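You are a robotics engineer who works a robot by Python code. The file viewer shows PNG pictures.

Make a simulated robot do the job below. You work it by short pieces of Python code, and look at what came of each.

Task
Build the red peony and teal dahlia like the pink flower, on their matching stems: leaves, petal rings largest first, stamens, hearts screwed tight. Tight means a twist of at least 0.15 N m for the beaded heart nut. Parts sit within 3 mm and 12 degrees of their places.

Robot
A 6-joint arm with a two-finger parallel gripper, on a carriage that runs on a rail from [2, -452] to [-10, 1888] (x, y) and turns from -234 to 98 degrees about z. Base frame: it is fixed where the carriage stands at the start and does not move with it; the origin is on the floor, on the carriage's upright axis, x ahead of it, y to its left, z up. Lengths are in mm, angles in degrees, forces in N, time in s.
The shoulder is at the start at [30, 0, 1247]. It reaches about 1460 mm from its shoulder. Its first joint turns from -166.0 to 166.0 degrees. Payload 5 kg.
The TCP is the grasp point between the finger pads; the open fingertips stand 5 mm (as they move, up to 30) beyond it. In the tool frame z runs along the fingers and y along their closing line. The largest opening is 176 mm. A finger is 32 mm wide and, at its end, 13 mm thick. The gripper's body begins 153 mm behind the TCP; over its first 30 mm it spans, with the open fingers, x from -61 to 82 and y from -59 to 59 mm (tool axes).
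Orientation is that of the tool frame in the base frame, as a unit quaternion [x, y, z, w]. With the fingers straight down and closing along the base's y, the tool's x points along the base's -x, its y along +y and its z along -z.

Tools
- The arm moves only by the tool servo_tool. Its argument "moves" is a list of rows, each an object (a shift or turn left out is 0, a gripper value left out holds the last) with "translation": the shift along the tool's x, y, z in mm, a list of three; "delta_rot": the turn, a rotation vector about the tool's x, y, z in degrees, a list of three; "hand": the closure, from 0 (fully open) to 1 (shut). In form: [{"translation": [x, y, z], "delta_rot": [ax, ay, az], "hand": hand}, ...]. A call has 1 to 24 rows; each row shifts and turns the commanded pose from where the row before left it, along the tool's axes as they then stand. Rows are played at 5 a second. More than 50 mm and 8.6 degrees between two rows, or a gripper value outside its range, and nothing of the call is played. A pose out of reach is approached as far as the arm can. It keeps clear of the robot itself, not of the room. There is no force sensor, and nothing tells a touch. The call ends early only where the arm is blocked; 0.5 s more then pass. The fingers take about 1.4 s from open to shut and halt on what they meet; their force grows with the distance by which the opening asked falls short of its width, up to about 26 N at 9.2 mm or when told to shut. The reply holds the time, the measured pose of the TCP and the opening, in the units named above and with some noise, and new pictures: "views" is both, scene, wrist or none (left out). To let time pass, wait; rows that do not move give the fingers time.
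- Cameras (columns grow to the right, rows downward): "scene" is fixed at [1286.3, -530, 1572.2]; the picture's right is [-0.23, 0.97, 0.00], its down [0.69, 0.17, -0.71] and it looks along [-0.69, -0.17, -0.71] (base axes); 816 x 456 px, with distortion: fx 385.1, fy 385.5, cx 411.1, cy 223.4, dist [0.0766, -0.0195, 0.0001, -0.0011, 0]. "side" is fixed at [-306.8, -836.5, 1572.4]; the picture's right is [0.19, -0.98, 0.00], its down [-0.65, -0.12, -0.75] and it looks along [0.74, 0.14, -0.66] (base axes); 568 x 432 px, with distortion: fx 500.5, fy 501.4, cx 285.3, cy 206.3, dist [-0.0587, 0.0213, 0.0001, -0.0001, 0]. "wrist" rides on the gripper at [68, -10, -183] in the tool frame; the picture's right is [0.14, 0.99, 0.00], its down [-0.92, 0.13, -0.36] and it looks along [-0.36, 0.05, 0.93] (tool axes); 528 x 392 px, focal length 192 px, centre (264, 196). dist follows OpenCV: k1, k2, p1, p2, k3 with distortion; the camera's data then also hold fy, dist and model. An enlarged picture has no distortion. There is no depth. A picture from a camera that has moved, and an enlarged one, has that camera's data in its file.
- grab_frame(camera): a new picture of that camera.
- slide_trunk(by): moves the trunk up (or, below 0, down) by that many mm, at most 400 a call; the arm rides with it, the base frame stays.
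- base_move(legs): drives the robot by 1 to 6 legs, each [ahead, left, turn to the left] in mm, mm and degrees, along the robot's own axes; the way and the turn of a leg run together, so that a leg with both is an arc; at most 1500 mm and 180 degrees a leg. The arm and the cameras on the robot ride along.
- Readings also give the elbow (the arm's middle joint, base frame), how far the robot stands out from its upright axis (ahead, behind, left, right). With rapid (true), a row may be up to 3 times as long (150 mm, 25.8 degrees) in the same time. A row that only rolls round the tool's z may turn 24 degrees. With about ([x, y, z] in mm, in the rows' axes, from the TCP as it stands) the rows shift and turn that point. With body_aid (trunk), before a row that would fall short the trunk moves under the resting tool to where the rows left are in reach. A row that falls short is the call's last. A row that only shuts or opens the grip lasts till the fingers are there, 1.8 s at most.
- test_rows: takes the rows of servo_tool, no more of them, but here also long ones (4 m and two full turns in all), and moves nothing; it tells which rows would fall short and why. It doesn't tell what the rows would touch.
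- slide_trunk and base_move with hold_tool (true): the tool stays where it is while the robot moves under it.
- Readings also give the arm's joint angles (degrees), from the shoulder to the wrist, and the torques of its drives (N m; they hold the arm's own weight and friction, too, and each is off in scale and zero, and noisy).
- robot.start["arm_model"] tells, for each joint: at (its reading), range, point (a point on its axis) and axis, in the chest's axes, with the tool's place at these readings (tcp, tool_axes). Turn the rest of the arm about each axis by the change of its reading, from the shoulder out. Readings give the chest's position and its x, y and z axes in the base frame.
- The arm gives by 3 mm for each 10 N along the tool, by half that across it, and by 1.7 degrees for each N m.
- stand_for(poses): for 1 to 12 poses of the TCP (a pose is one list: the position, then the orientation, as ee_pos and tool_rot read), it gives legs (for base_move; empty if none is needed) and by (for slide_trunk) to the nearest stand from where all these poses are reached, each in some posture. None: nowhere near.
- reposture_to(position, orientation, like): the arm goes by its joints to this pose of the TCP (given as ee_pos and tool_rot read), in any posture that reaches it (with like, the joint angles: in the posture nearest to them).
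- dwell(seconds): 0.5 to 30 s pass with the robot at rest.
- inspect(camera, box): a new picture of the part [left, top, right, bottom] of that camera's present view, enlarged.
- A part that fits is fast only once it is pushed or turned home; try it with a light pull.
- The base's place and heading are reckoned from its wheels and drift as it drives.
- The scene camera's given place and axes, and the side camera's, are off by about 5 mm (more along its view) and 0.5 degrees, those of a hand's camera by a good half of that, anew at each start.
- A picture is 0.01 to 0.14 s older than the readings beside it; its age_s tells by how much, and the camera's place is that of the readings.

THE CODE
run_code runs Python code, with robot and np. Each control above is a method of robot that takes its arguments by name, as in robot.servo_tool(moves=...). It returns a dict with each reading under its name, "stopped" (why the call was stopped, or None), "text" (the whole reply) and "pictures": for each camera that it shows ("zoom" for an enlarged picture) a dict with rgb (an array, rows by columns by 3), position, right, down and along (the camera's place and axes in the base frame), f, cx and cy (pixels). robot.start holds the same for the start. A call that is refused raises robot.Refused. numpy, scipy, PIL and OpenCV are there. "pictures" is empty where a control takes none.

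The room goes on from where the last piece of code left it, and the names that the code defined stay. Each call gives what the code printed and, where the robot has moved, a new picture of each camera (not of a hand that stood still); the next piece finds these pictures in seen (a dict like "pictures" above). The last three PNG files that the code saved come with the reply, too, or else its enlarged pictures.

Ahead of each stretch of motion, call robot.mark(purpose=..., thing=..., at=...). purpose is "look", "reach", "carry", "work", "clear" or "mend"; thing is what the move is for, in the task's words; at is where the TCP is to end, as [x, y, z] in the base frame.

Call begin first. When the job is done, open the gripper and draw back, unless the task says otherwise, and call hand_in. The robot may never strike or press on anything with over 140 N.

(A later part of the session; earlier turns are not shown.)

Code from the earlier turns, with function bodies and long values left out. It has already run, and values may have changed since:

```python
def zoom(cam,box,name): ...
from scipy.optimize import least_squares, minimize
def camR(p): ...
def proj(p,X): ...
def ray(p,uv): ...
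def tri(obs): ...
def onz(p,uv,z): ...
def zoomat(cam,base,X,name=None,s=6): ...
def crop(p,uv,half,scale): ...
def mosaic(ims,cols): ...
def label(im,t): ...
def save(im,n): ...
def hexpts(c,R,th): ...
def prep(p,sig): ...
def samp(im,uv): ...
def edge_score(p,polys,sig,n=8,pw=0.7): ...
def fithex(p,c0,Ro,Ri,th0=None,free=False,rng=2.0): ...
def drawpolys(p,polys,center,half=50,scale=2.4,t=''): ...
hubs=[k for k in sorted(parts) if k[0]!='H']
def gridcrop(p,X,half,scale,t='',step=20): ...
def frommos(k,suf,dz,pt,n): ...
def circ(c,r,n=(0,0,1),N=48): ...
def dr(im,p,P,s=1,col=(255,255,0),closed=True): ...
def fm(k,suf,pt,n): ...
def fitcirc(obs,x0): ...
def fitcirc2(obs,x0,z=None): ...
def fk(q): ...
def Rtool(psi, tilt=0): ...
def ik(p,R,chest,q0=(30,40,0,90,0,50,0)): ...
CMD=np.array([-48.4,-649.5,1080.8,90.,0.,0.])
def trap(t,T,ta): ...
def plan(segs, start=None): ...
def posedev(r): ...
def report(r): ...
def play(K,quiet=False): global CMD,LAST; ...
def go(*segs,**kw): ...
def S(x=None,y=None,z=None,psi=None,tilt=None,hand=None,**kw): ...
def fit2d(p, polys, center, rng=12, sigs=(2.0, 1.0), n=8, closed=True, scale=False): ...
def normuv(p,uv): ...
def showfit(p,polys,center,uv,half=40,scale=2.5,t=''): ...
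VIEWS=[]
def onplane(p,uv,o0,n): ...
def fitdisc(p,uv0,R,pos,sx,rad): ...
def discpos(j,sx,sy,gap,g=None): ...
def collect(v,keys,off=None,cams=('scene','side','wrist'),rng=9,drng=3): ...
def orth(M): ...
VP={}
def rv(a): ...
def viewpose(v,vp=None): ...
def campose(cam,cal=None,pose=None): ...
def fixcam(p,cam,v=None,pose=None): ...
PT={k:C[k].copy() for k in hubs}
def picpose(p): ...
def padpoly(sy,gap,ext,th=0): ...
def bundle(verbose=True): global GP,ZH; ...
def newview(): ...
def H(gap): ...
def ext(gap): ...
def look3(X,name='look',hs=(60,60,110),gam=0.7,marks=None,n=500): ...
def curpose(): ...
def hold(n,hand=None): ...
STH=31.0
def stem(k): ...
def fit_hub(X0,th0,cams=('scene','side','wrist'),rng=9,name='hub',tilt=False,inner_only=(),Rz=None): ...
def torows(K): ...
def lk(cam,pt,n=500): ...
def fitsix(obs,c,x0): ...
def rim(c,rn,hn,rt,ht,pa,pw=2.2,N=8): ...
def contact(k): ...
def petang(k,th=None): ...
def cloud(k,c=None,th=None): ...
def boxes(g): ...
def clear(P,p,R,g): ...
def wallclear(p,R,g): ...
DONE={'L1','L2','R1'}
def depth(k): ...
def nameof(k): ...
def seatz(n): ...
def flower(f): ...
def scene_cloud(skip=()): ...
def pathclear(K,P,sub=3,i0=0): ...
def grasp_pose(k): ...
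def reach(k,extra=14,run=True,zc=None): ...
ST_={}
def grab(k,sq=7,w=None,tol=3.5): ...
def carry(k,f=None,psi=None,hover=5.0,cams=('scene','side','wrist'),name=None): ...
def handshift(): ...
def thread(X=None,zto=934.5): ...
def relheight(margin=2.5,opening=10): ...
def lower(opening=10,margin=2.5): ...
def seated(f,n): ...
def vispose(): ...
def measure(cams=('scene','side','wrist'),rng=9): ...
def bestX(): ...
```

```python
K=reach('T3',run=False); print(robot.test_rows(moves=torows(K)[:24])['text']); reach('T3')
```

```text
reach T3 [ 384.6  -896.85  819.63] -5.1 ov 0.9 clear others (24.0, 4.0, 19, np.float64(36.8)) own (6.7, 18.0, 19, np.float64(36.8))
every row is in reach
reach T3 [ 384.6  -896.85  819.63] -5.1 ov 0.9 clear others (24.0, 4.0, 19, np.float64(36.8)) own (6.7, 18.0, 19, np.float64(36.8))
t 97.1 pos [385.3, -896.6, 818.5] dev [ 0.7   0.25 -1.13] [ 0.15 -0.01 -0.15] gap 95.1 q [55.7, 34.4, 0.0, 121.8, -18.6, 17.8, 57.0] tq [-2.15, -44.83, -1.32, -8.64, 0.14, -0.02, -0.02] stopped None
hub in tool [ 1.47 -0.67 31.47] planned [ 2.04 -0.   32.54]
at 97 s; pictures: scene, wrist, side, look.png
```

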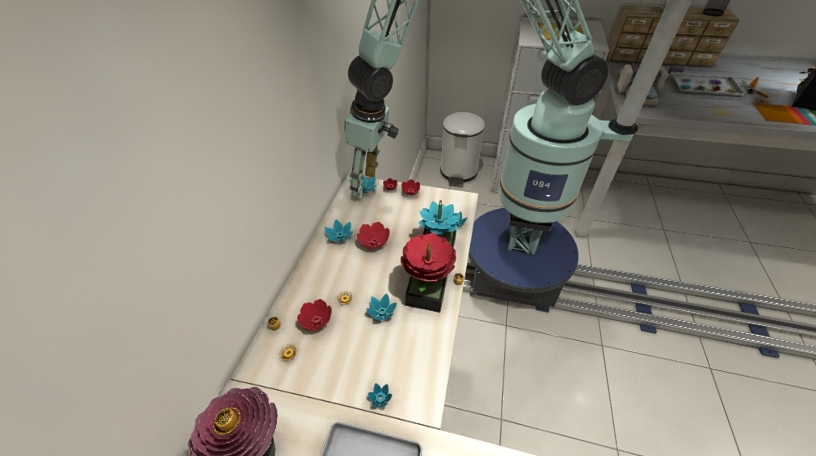

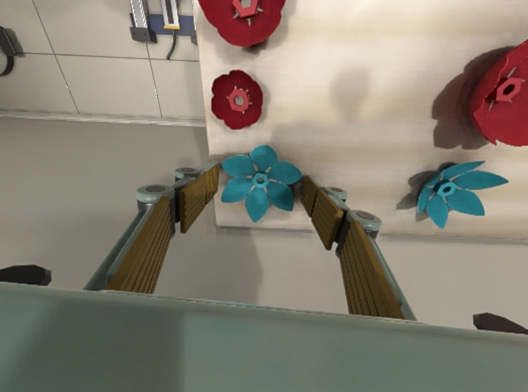

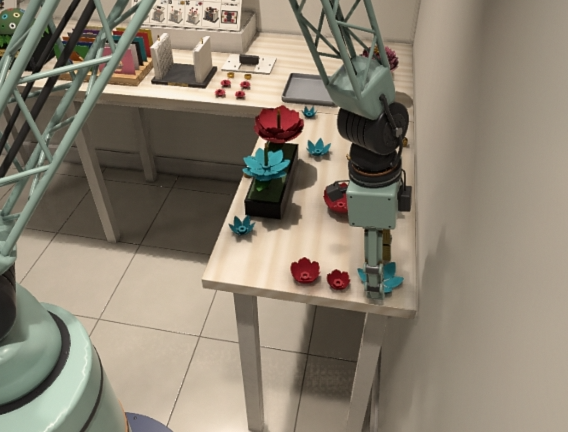

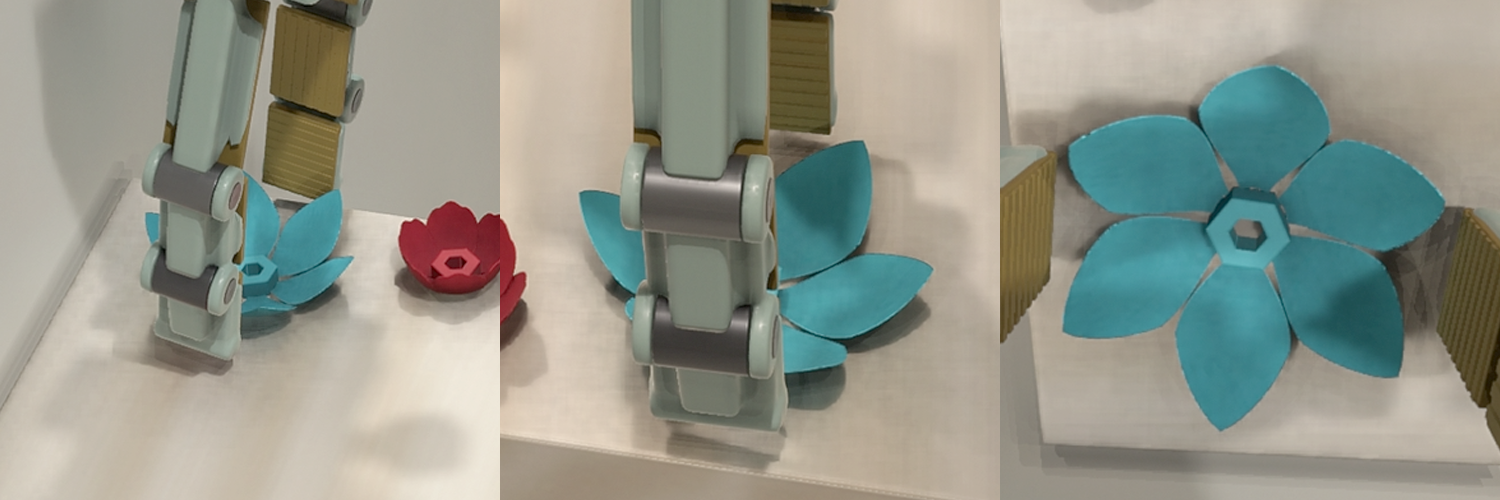

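```python
grab('T3'); ST_['k']='T3'; X=carry('T3')
```

```text
t 99.1 pos [385.2, -896.5, 819.0] dev [ 0.6   0.35 -0.63] [ 0.15 -0.01 -0.15] gap 81.8 q [55.7, 34.3, 0.0, 121.9, -18.7, 17.8, 57.0] tq [-4.31, -44.08, -0.81, -7.83, 0.05, 0.01, -0.08] stopped None
expected width 80.6 got 81.8
carry T3 ov 1.0 part clear 9.0 hand clear (23.7, 13.3, 16, np.float64(36.8))
t 102.8 pos [578.3, -622.2, 998.2] dev [1.11 1.88 0.47] [-0.2  -0.06 -0.13] gap 81.8 q [31.5, 17.7, 0.0, 121.9, 8.6, 33.1, -39.5] tq [-4.11, -32.75, -0.74, -12.96, 0.21, -0.25, 0.12] stopped None
visual pose - reading [-0.17 -1.29 -1.14  0.05  0.14 -0.05] inliers 8 of 15
   scene xy at z0 [ 582.72 -623.36] ang 29.5 scale 1.007 [] score 2.29
   side xy at z0 [ 583.59 -623.21] ang 30.6 scale 0.991 [] score 2.93
   wrist xy at z0 [ 583.54 -623.7 ] ang 29.6 scale 1.005 [0.5  0.27] score 1.95
  hub [ 583.29 -623.5   965.07] res [0.21 0.21] in tool [-0.13 -0.02 32.4 ]
['scene', 'side', 'wrist'] [0.15 0.16 0.3 ] offset to stem [ 2.96  0.57 12.7 ] angle -1.4
at 103 s; pictures: scene, wrist, side, col.png, hub.png
```

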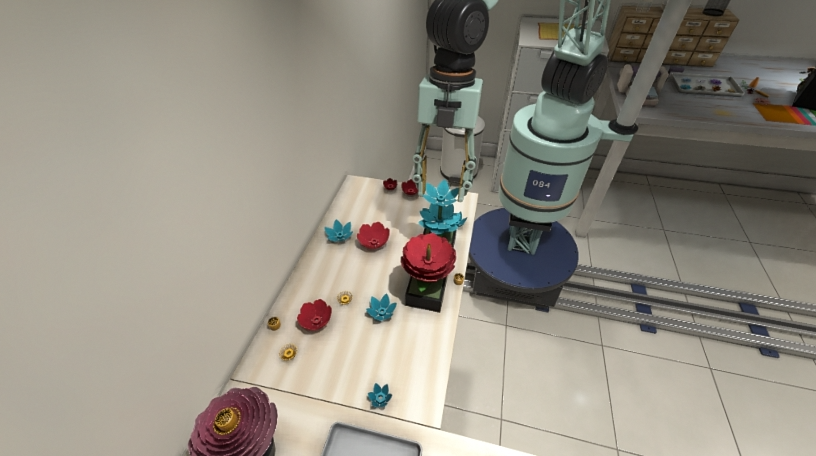

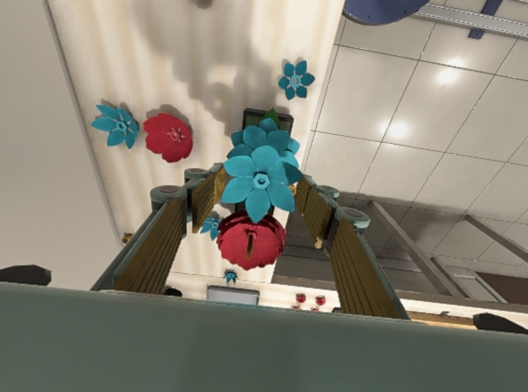

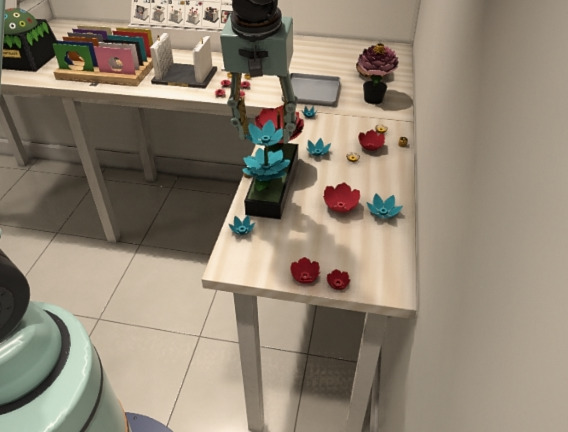

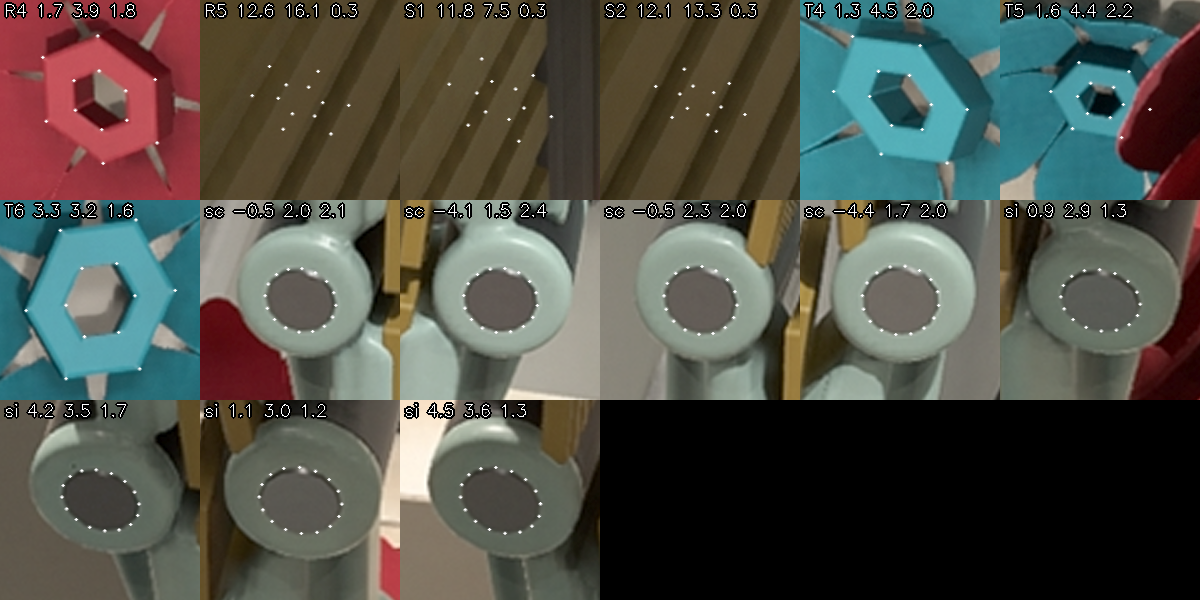

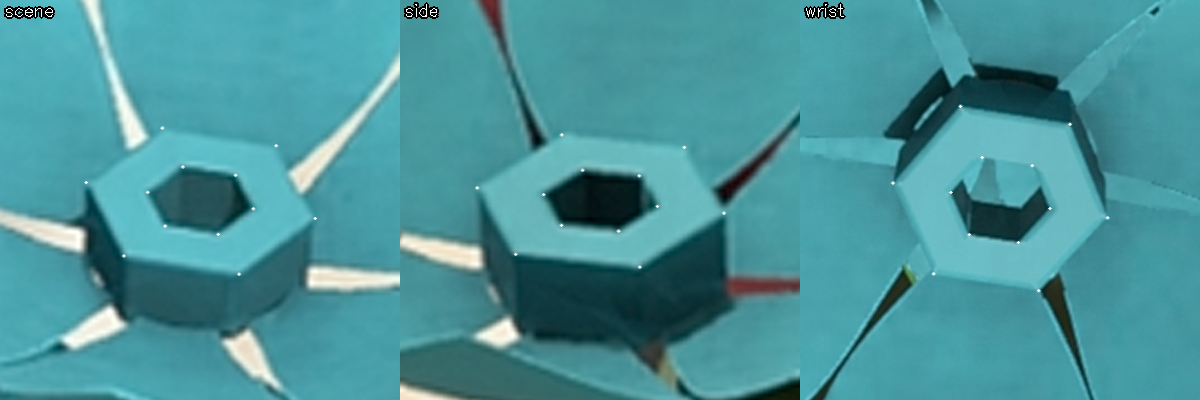

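```python
def thread(X=None,zto=934.5):
    X=bestX() if X is None else X; f=ST_['f']; d=X-stem(f); print('correct',-d[:2],-ST_['ang'])
    ST_['dz']=CMD[2]-X[2]
    da=-ST_['ang'] if abs(ST_['ang'])>1.0 else 0
    r=go(S(CMD[0]-d[0],CMD[1]-d[1],psi=CMD[3]+da,T=0.2),S(z=zto+ST_['dz'],v=35,ov=0.15 if np.hypot(*d[:2])<1.8 else 0.0))
    sh,s=handshift(); print('shift in hand',sh,round(s,2)); 
    assert np.linalg.norm(sh)<0.8
thread(); lower()
```

```text
correct [-2.96 -0.57] 1.379126792493949
t 104.6 pos [574.9, -624.3, 968.7] dev [0.68 0.35 1.44] [-0.08 -0.3  -0.12] gap 81.3 q [31.9, 19.5, 0.0, 123.7, 10.4, 29.5, -43.1] tq [-2.82, -32.03, -0.31, -10.51, 0.28, 0.21, -0.47] stopped None
shift in hand [0.04 0.03] 1.52
let go 5.0 mm above its seat
t 106.1 pos [574.9, -623.6, 939.5] dev [0.68 1.05 0.73] [-0.2  -0.07 -0.13] gap 81.3 q [31.8, 21.7, 0.0, 125.0, 11.3, 26.2, -44.1] tq [-3.84, -33.79, 0.11, -10.62, 0.35, -0.39, -0.3] stopped None
t 106.8 pos [574.9, -623.5, 939.2] dev [0.68 1.15 0.43] [-0.2  -0.07 -0.13] gap 91.9 q [31.8, 21.7, 0.0, 125.0, 11.3, 26.2, -44.1] tq [-3.86, -34.8, 0.62, -10.09, 0.37, 0.06, -0.16] stopped None
   scene hub top above its seat -0.75 score 1.61
   side hub top above its seat 0.5 score 1.63
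at 107 s; pictures: scene, wrist, side, hand.png, seat.png
```

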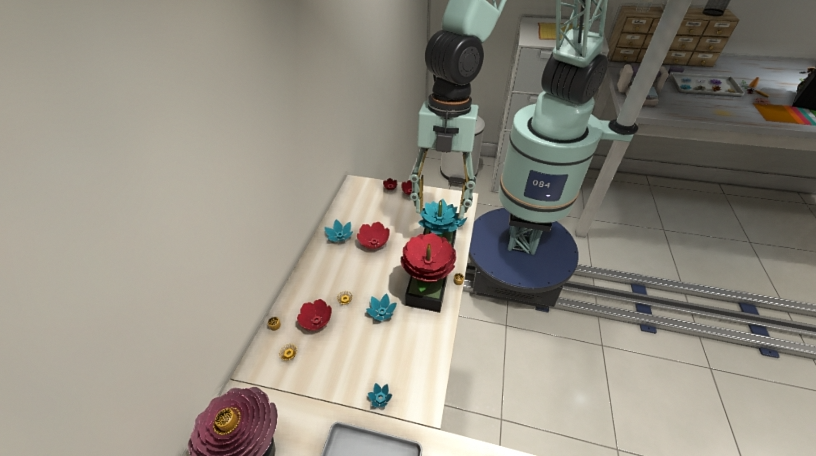

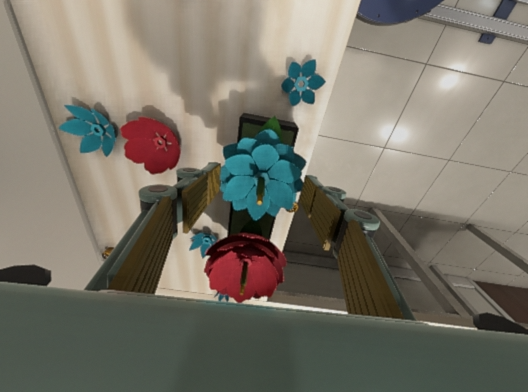

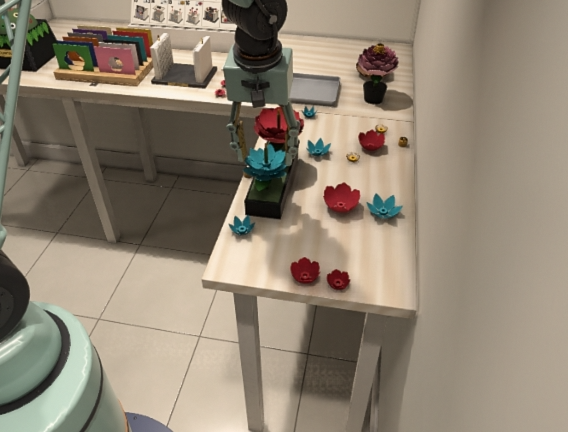

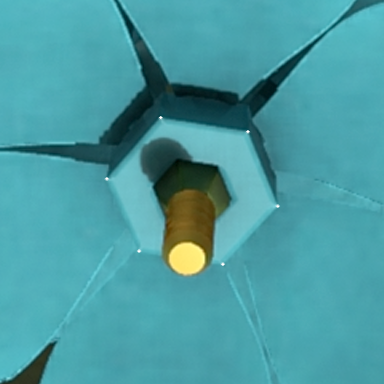

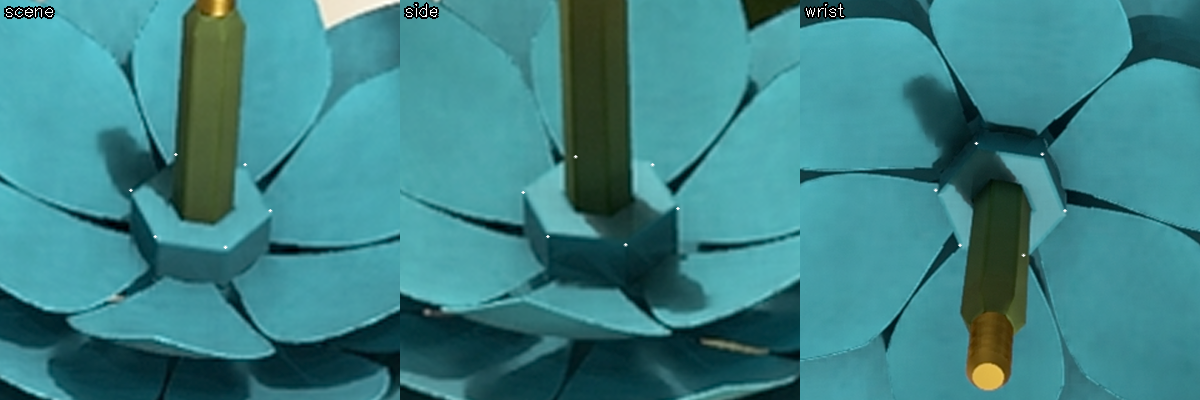

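```python
CMD[:2]+=[0.7,0.4]; reach('R4')
```

```text
reach R4 [ 600.7  -797.84  828.84] 148.0 ov 0.9 clear others (13.6, 5.0, 14, np.float64(91.6)) own (7.0, 13.0, 14, np.float64(91.6))
t 110.2 pos [600.9, -797.4, 827.9] dev [ 0.2   0.44 -0.94] [ 0.06 -0.1  -0.14] gap 100.3 q [40.0, 39.0, 0.0, 107.2, 0.2, 33.9, -98.0] tq [-3.55, -51.7, -0.81, -9.4, 0.33, 0.2, -0.08] stopped None
hub in tool [ 0.55 -0.03 40.72] planned [ 0.    0.   41.66]
at 110 s; pictures: scene, wrist, side, look.png
```

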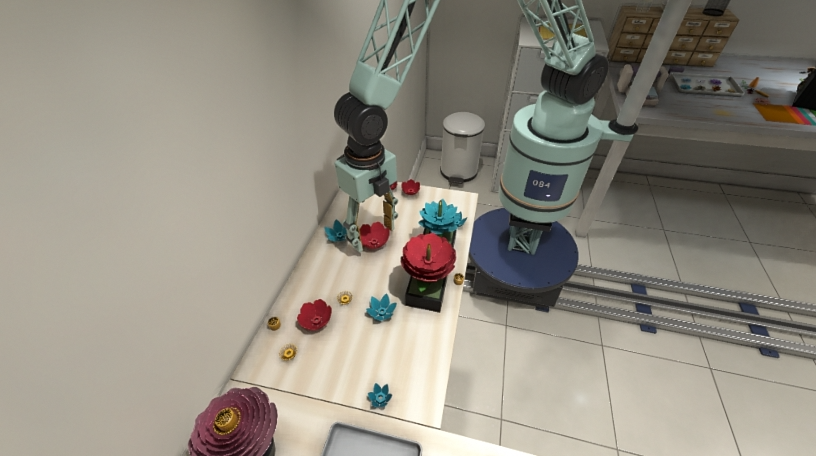

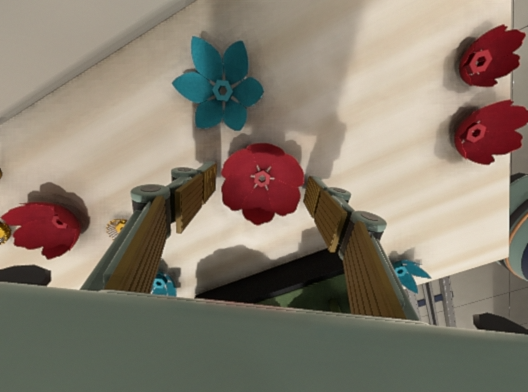

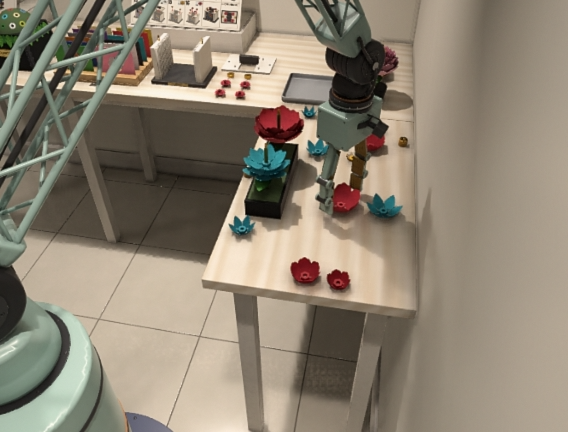

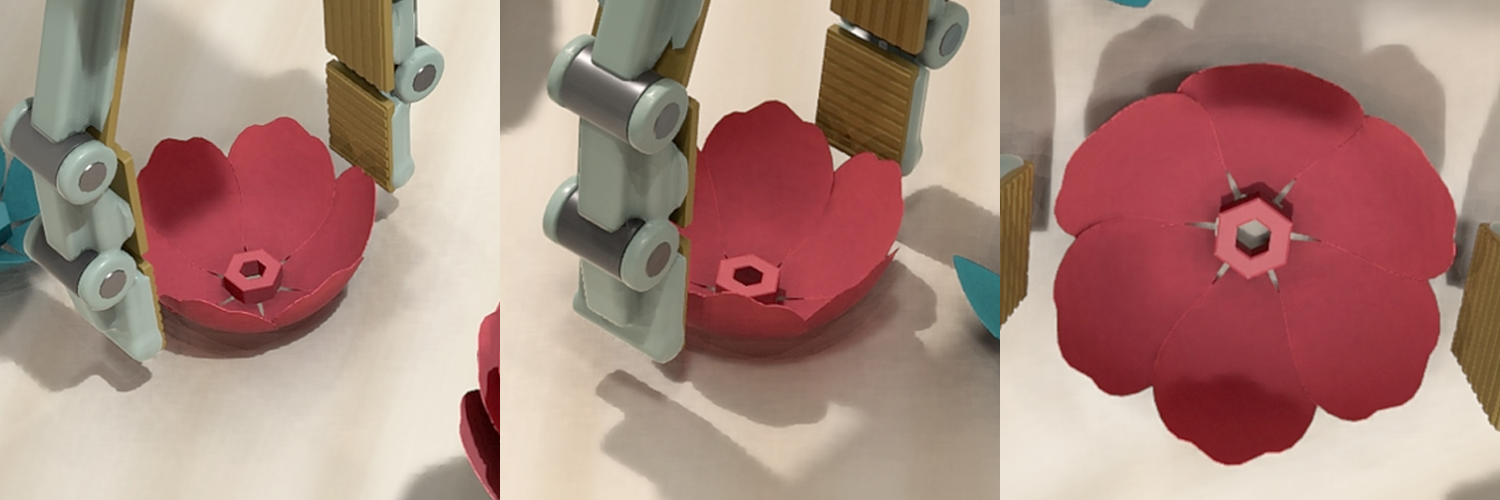

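```python
grab('R4'); X=carry('R4')
```

```text
t 112.0 pos [600.9, -797.0, 828.7] dev [ 0.2   0.84 -0.14] [ 0.06 -0.1  -0.14] gap 85.2 q [40.0, 39.0, 0.0, 107.2, 0.2, 33.9, -98.0] tq [-2.22, -49.72, -1.01, -11.86, 0.4, -0.02, -0.34] stopped None
expected width 86.2 got 85.2
carry R4 ov 1.0 part clear 8.7 hand clear (30.7, 5.0, 11, np.float64(91.6))
t 114.7 pos [725.5, -622.8, 1007.2] dev [-0.74  0.21  0.26] [-0.22 -0.06  0.06] gap 85.2 q [23.4, 29.3, 0.0, 98.7, -0.3, 51.7, -54.5] tq [-3.85, -48.13, 0.32, -14.84, 0.36, 0.12, 0.05] stopped None
visual pose - reading [ 0.22  0.21 -0.79 -0.08 -0.13 -0.04] inliers 9 of 14
   scene xy at z0 [ 724.05 -623.14] ang 31.5 scale 0.992 [] score 2.38
   side xy at z0 [ 727.22 -622.45] ang 29.3 scale 0.969 [] score 1.25
   wrist xy at z0 [ 725.56 -622.99] ang 32.2 scale 1.013 [-0.94  1.31] score 2.15
  hub [ 725.23 -623.07  965.98] res [0.13 0.13] in tool [ 0.66  0.1  40.43]
['scene', 'wrist'] [0.13 0.13] offset to stem [-1.01 -0.07 13.71] angle 1.2
at 115 s; pictures: scene, wrist, side, col.png, hub.png
```

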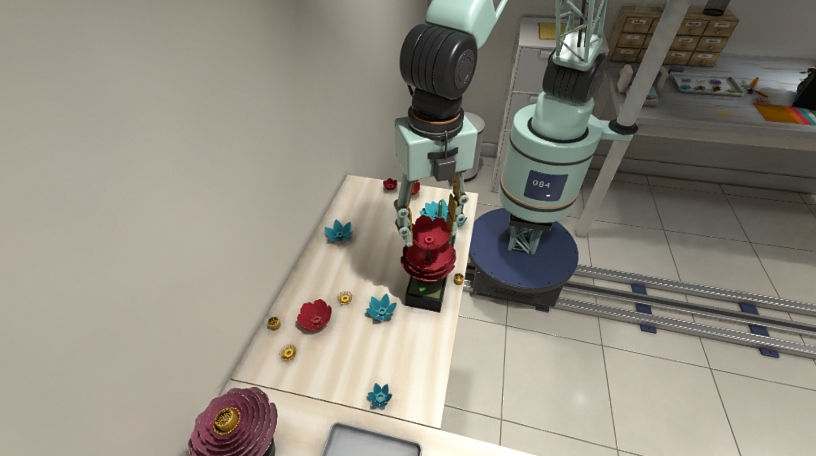

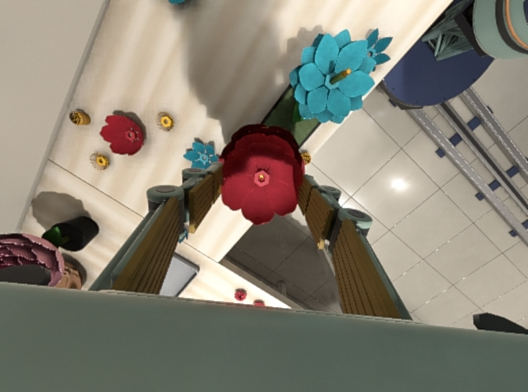

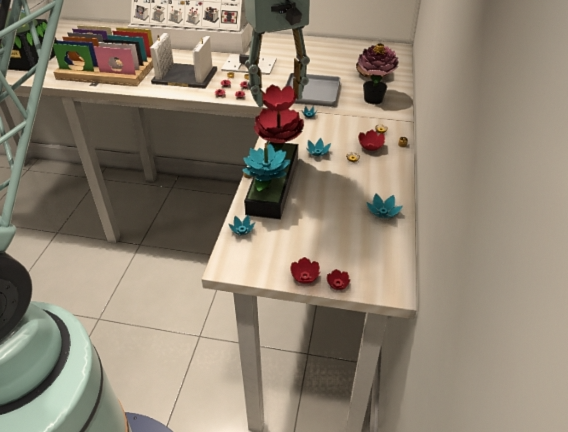

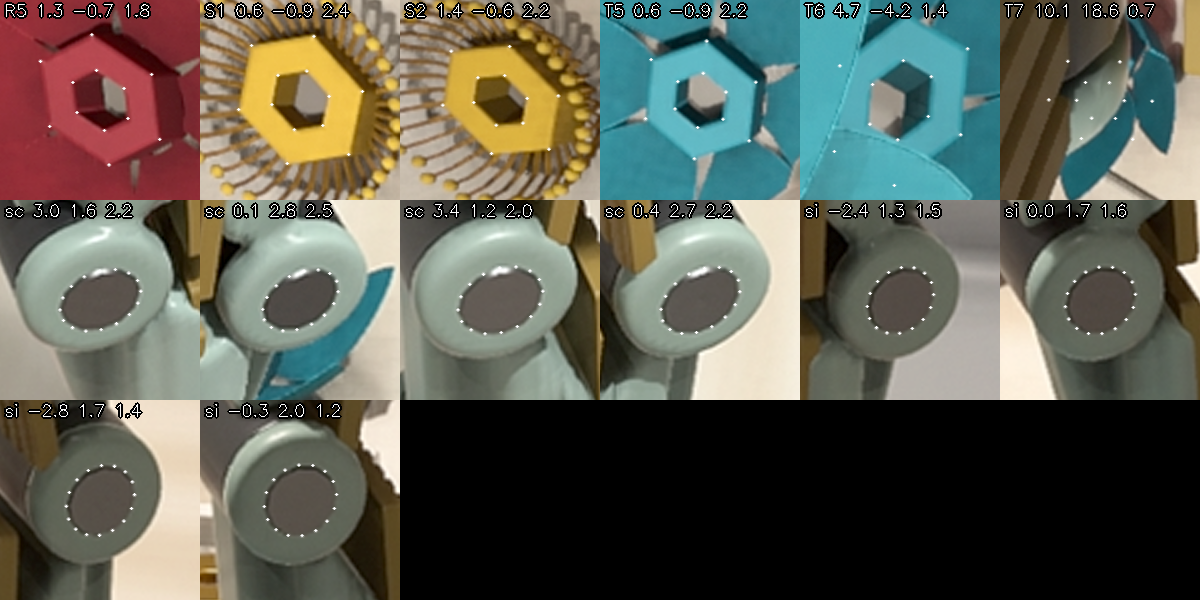

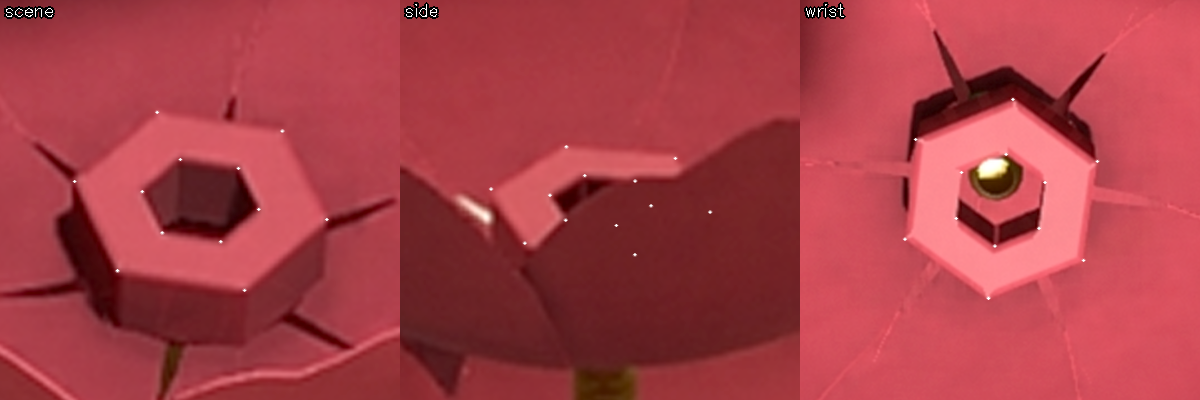

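```python
thread(); lower()
```

```text
correct [1.01 0.07] -1.2286814157572508
t 116.4 pos [726.9, -622.7, 974.3] dev [-0.36  0.24 -1.16] [ 0.    0.   -0.01] gap 85.2 q [23.5, 31.1, 0.0, 99.8, 0.0, 49.1, -53.6] tq [-2.16, -48.25, 0.12, -15.1, -0.3, -0.68, -0.21] stopped None
shift in hand [-0.16  0.38] 2.07
let go 14.0 mm above its seat
t 117.3 pos [726.2, -622.1, 963.3] dev [-1.06  0.84 -0.67] [-0.19 -0.17 -0.01] gap 85.2 q [23.5, 31.6, 0.0, 100.6, 0.0, 47.6, -53.5] tq [-1.32, -46.31, -0.64, -13.79, -0.56, -0.7, -0.05] stopped None
t 118.1 pos [727.6, -623.5, 963.2] dev [ 0.34 -0.56 -0.77] [ 0.03 -0.11 -0.01] gap 96.0 q [23.6, 31.7, 0.0, 100.6, 0.2, 47.7, -53.7] tq [-3.98, -46.92, 0.27, -14.21, 0.06, 0.1, -0.29] stopped None
   scene hub top above its seat -0.75 score 1.41
   side hub top above its seat 0.25 score 0.95
at 118 s; pictures: scene, wrist, side, hand.png, seat.png
```

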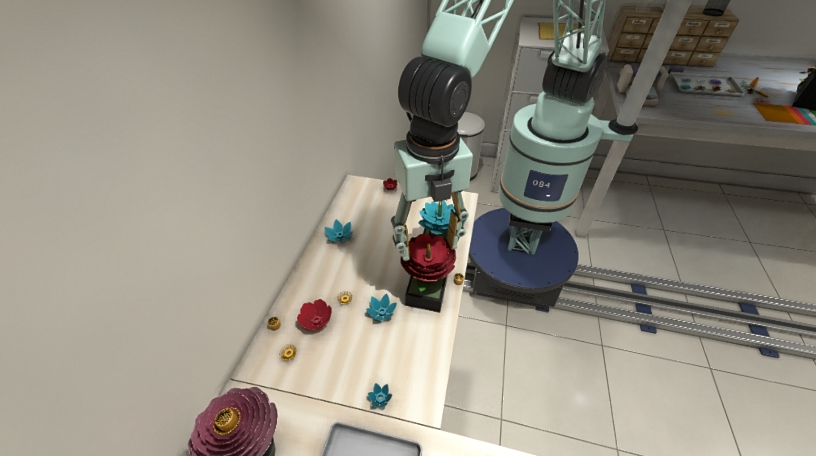

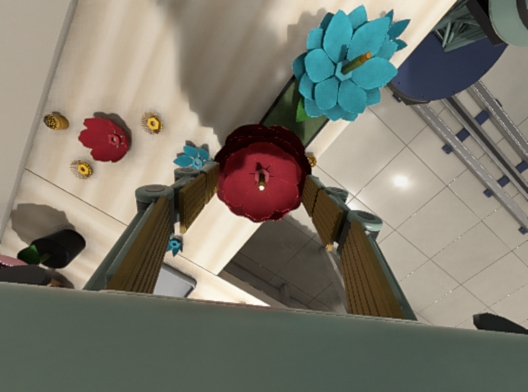

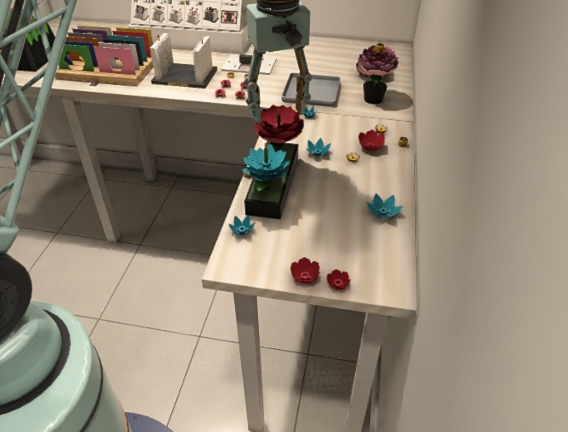

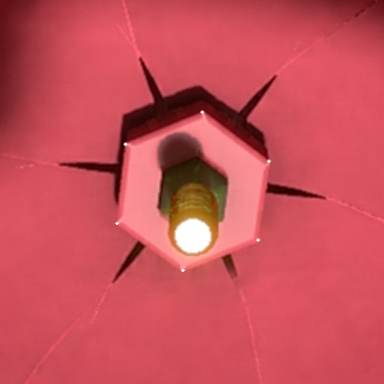

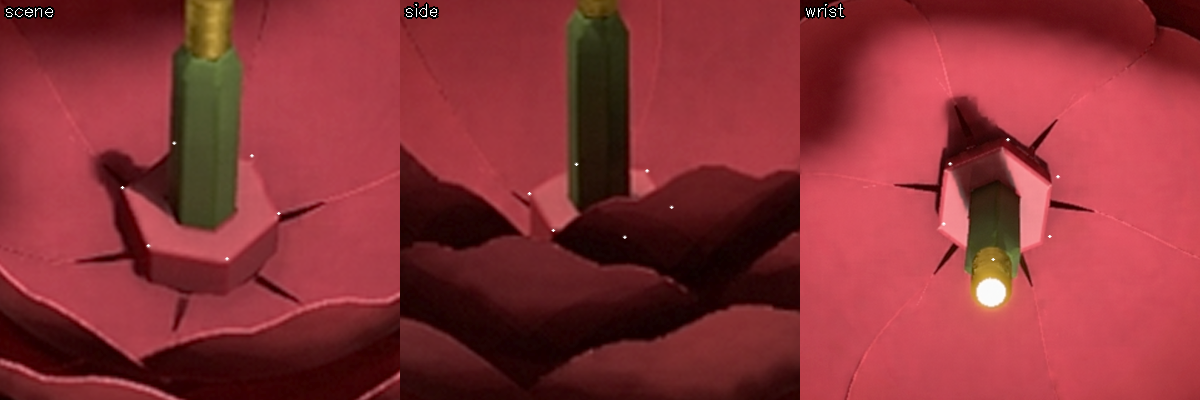

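```python
def thread(X=None,zto=934.5,margin=2.5):
    X=bestX() if X is None else X; f=ST_['f']; d=X-stem(f); print('correct',-d[:2],-ST_['ang'])
    ST_['dz']=CMD[2]-X[2]
    zr,up=relheight(margin); z=zto+ST_['dz']
    if zr>z-7: z=zr
    da=-ST_['ang'] if abs(ST_['ang'])>1.0 else 0
    r=go(S(CMD[0]-d[0],CMD[1]-d[1],psi=CMD[3]+da,T=0.2),S(z=z,v=35,ov=0.15 if np.hypot(*d[:2])<1.8 else 0.0))
    sh,s=handshift(); print('shift in hand',sh,round(s,2)); 
    assert np.linalg.norm(sh)<0.8
reach('T4')
```

```text
reach T4 [ 598.71 -895.4   823.06] 1.6 ov 0.9 clear others (17.5, 4.7, 21, np.float64(41.6)) own (6.8, 20.3, 21, np.float64(41.6))
t 122.7 pos [599.3, -897.7, 823.5] dev [ 0.59 -2.3   0.44] [-0.17 -0.12 -0.08] gap 87.3 q [42.8, 41.1, 0.0, 103.5, -13.0, 29.5, 56.8] tq [-3.57, -52.33, 0.4, -11.22, -0.16, -0.08, -0.41] stopped None
hub in tool [ 4.95 -0.6  35.97] planned [ 2.49  0.   35.91]
at 123 s; pictures: scene, wrist, side, look.png
```

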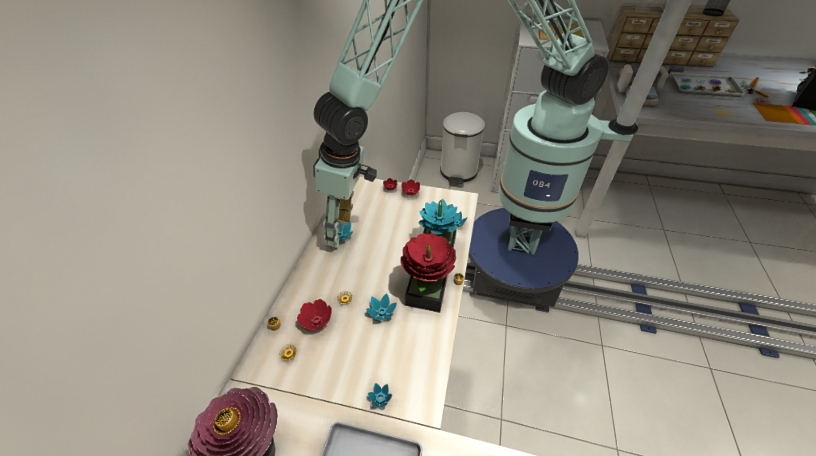

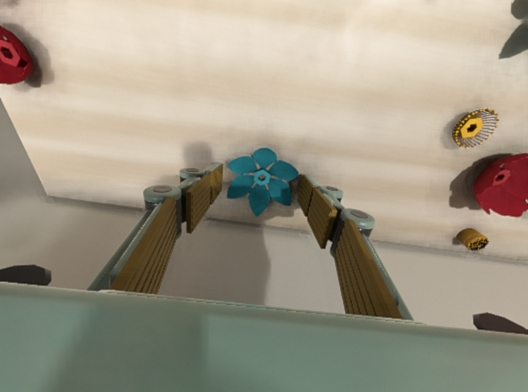

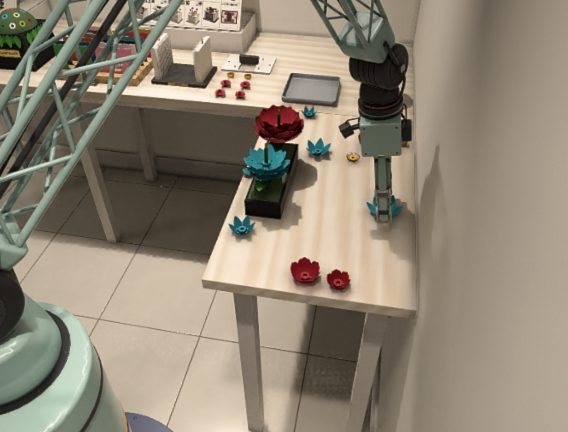

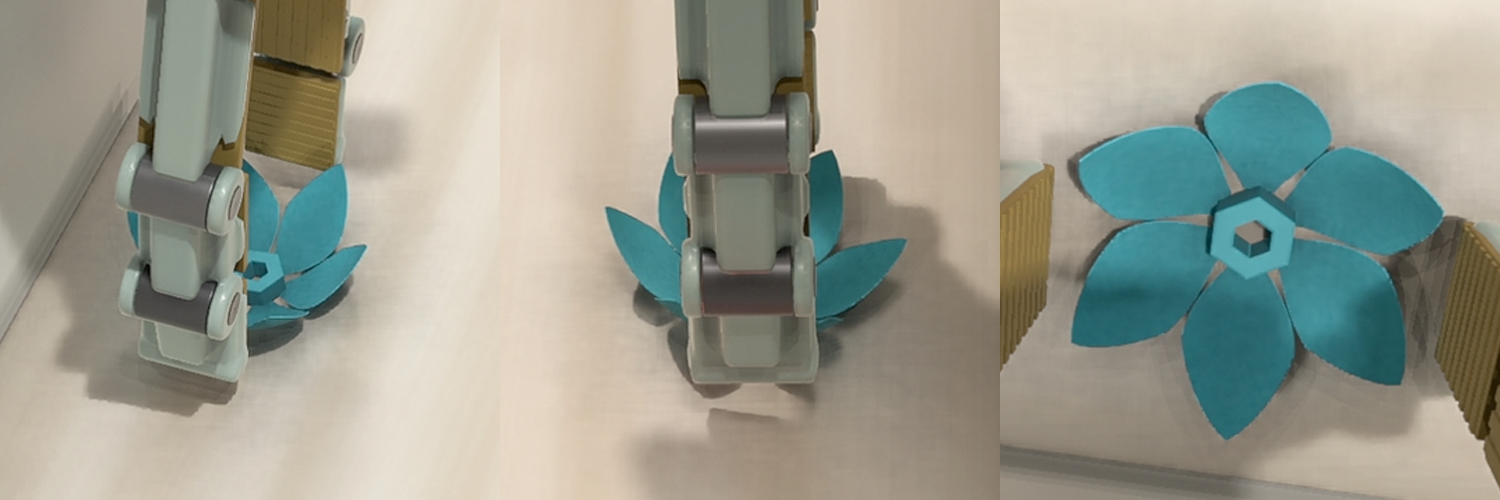

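```python
def grab(k,sq=7,w=None,tol=3.5,shift=None):
    w=contact(k)[0] if w is None else w
    segs=[S(hand=H(w-sq),T=0.4)]
    if shift is not None: segs=[S(*(CMD[:3]+shift),T=0.3),S(hand=H(w-sq),T=0.4,ov=0.2)]
    K=plan(segs); K=np.vstack([K,K[-1],K[-1]]); r=play(K)
    ST_['w']=r['finger_gap']; print('expected width',round(w,1),'got',r['finger_gap'])
    assert abs(r['finger_gap']-w)<tol
CMD[1]-=1.8
grab('T4',shift=np.array([0,1.8,-0.3])); X=carry('T4')
```

```text
t 124.7 pos [598.7, -893.7, 822.1] dev [-0.01  1.7  -0.66] [-0.25 -0.21 -0.07] gap 72.5 q [42.7, 41.1, 0.0, 103.8, -13.2, 29.2, 57.1] tq [-3.08, -52.94, -0.65, -10.75, 0.05, -0.32, -0.05] stopped None
expected width 72.7 got 72.5
carry T4 ov 1.0 part clear 8.6 hand clear (24.8, 10.7, 13, np.float64(41.6))
t 127.7 pos [576.8, -620.4, 1000.0] dev [-0.69  2.09 -0.83] [-0.02  0.12 -0.2 ] gap 72.5 q [28.8, 16.8, 0.0, 122.7, -0.2, 31.5, 0.4] tq [-3.76, -31.56, -0.93, -12.28, 0.11, -0.44, -0.23] stopped None
visual pose - reading [-0.2   0.    0.09 -0.06 -0.06 -0.08] inliers 11 of 14
   scene xy at z0 [ 580.25 -622.95] ang 29.6 scale 0.996 [] score 2.42
   side xy at z0 [ 582.21 -622.59] ang 30.1 scale 0.986 [] score 2.86
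   wrist xy at z0 [ 581.45 -623.13] ang 30.4 scale 1.008 [0.7  0.62] score 1.87
  hub [ 581.12 -622.9   965.29] res [0.07 0.07] in tool [ 0.33  0.06 35.18]
['scene', 'side', 'wrist'] [0.06 0.03 0.09] offset to stem [ 0.85  1.13 13.01] angle -0.6
at 128 s; pictures: scene, wrist, side, col.png, hub.png
```

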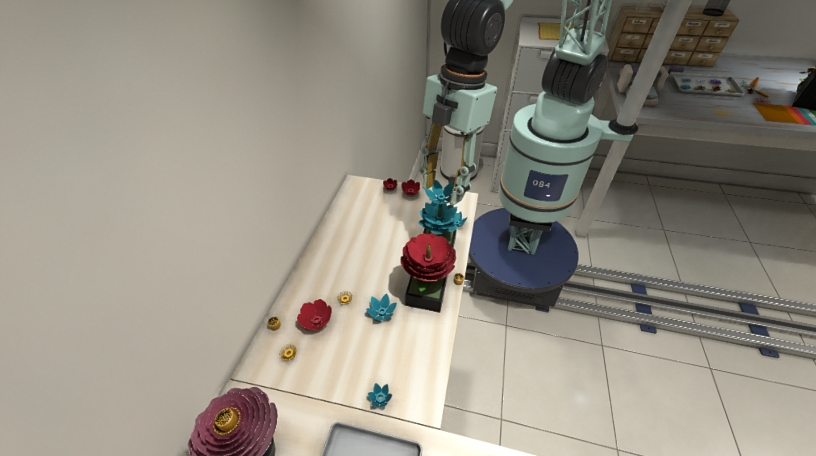

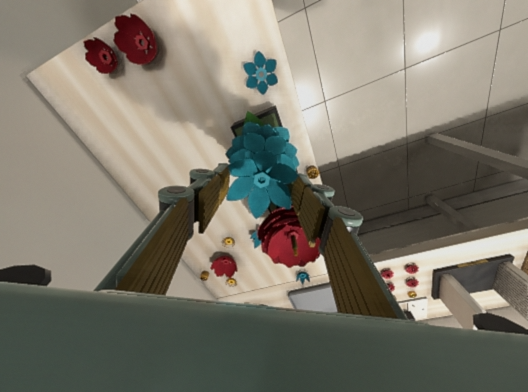

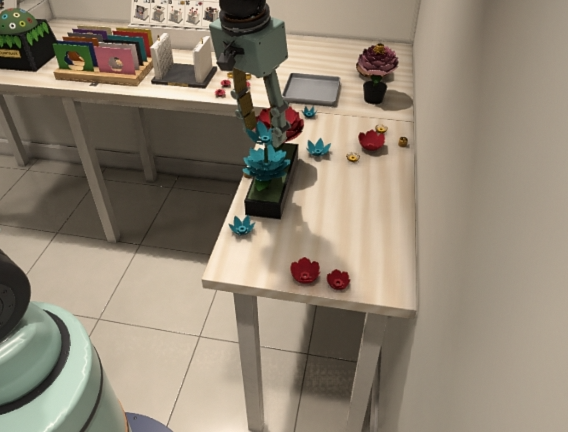

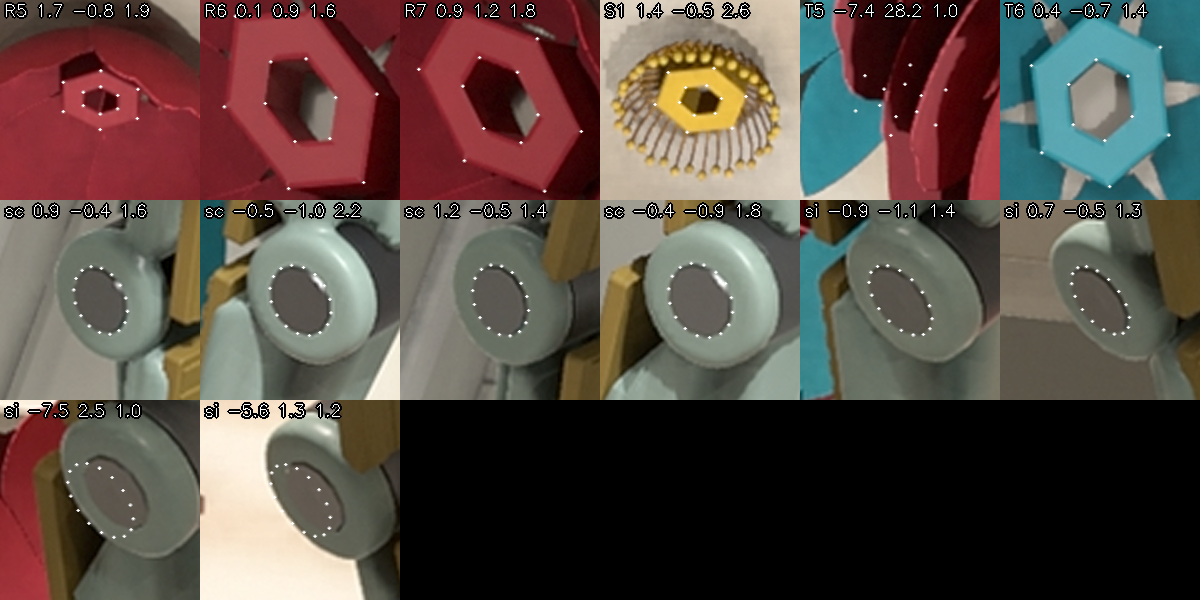

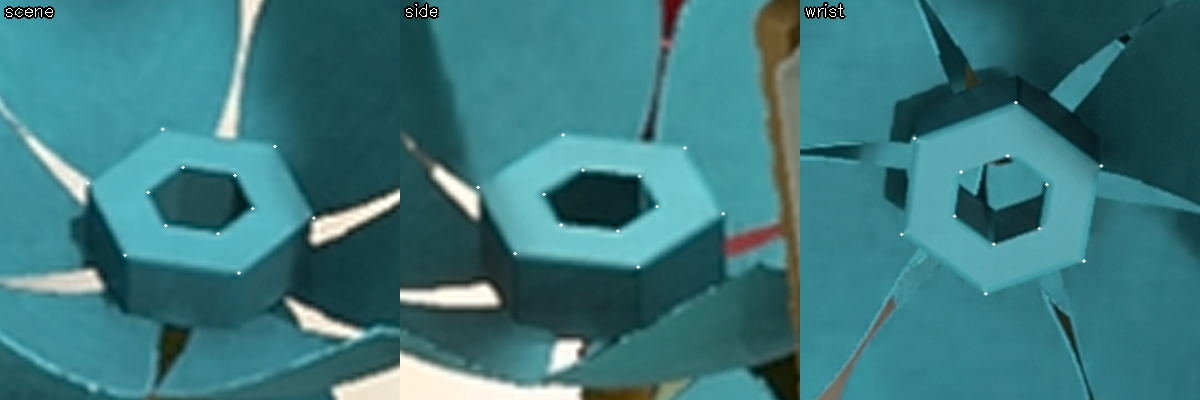

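```python
thread(); lower()
```

```text
correct [-0.85 -1.13] 0.6297215273017116
t 129.2 pos [576.2, -622.4, 970.1] dev [-0.44  1.22  0.05] [-0.2  -0.19 -0.32] gap 72.5 q [28.9, 18.9, 0.0, 124.6, -0.2, 27.2, 0.3] tq [-4.2, -32.59, -1.07, -12.11, 0.23, -0.46, -0.34] stopped None
shift in hand [ 0.01 -0.01] 1.74
let go 7.5 mm above its seat
t 130.3 pos [576.6, -621.5, 951.5] dev [-0.04  2.12 -0.56] [ 0.04 -0.14 -0.3 ] gap 72.5 q [29.0, 20.3, 0.0, 125.4, 0.2, 25.3, -0.1] tq [-2.92, -34.66, -1.32, -13.13, 0.51, -0.58, -0.56] stopped None
t 131.0 pos [576.1, -622.8, 951.4] dev [-0.54  0.82 -0.66] [-0.07 -0.11 -0.31] gap 83.5 q [29.0, 20.3, 0.0, 125.4, 0.0, 25.2, 0.1] tq [-4.25, -35.56, -0.06, -11.13, 0.17, -0.52, -0.33] stopped None
   scene hub top above its seat -0.5 score 1.52
   side hub top above its seat 0.25 score 1.6
at 131 s; pictures: scene, wrist, side, hand.png, seat.png
```

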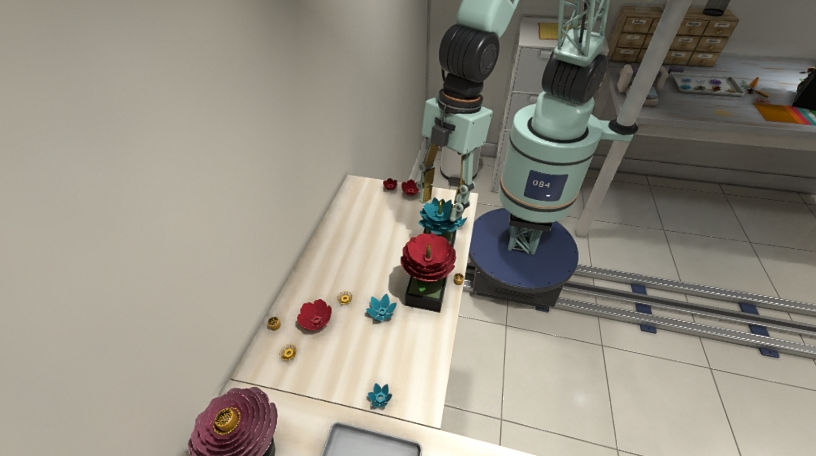

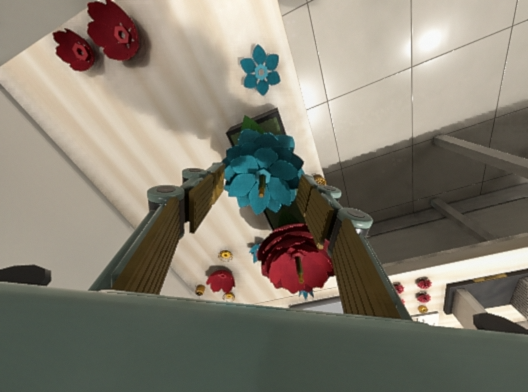

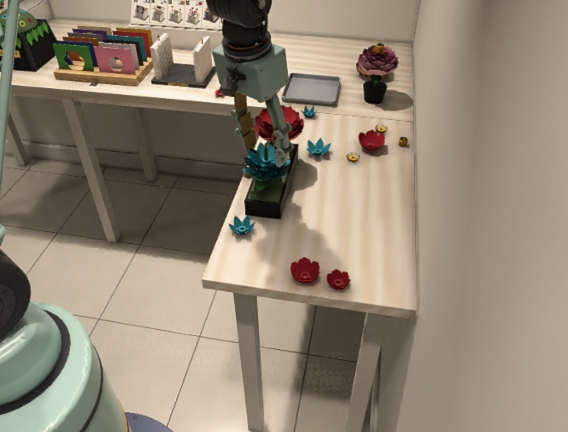

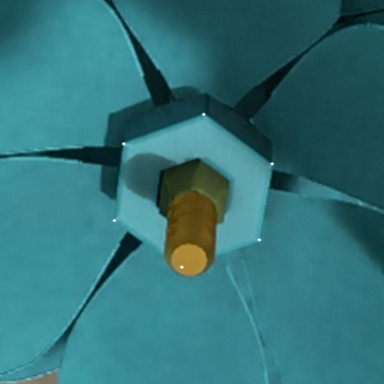

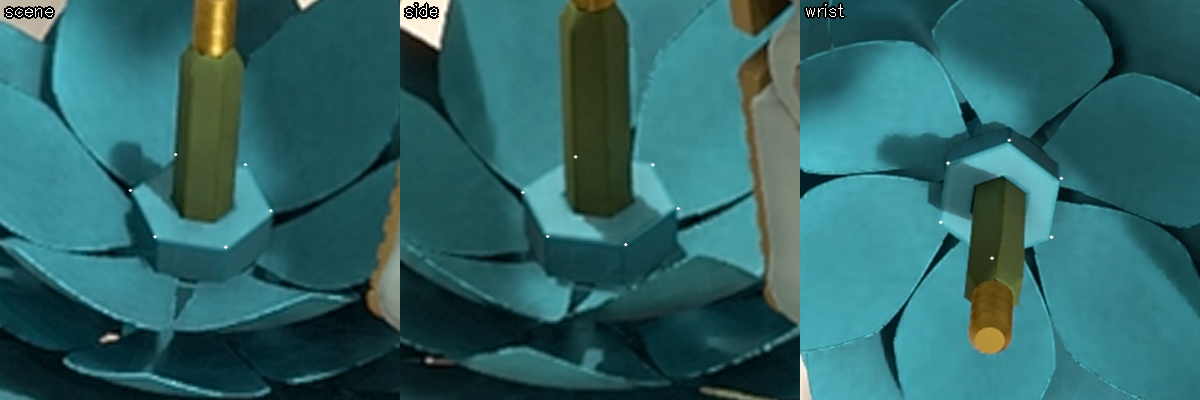

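```python
CMD[1]+=1.2; reach('R5')
```

```text
reach R5 [ 864.31 -852.64  828.85] 92.7 ov 0.9 clear others (22.2, 16.0, 16, np.float64(37.4)) own (7.1, 15.0, 16, np.float64(37.4))
t 134.6 pos [864.4, -851.2, 826.8] dev [ 0.09  1.44 -2.05] [ 0.11  0.12 -0.06] gap 85.7 q [32.5, 56.3, 0.0, 65.7, 0.0, 58.1, -35.1] tq [-4.11, -70.33, -0.1, -16.15, 0.12, 0.01, -0.21] stopped None
hub in tool [ 0.08 -1.52 39.64] planned [ 0.    0.   41.69]
at 135 s; pictures: scene, wrist, side, look.png
```

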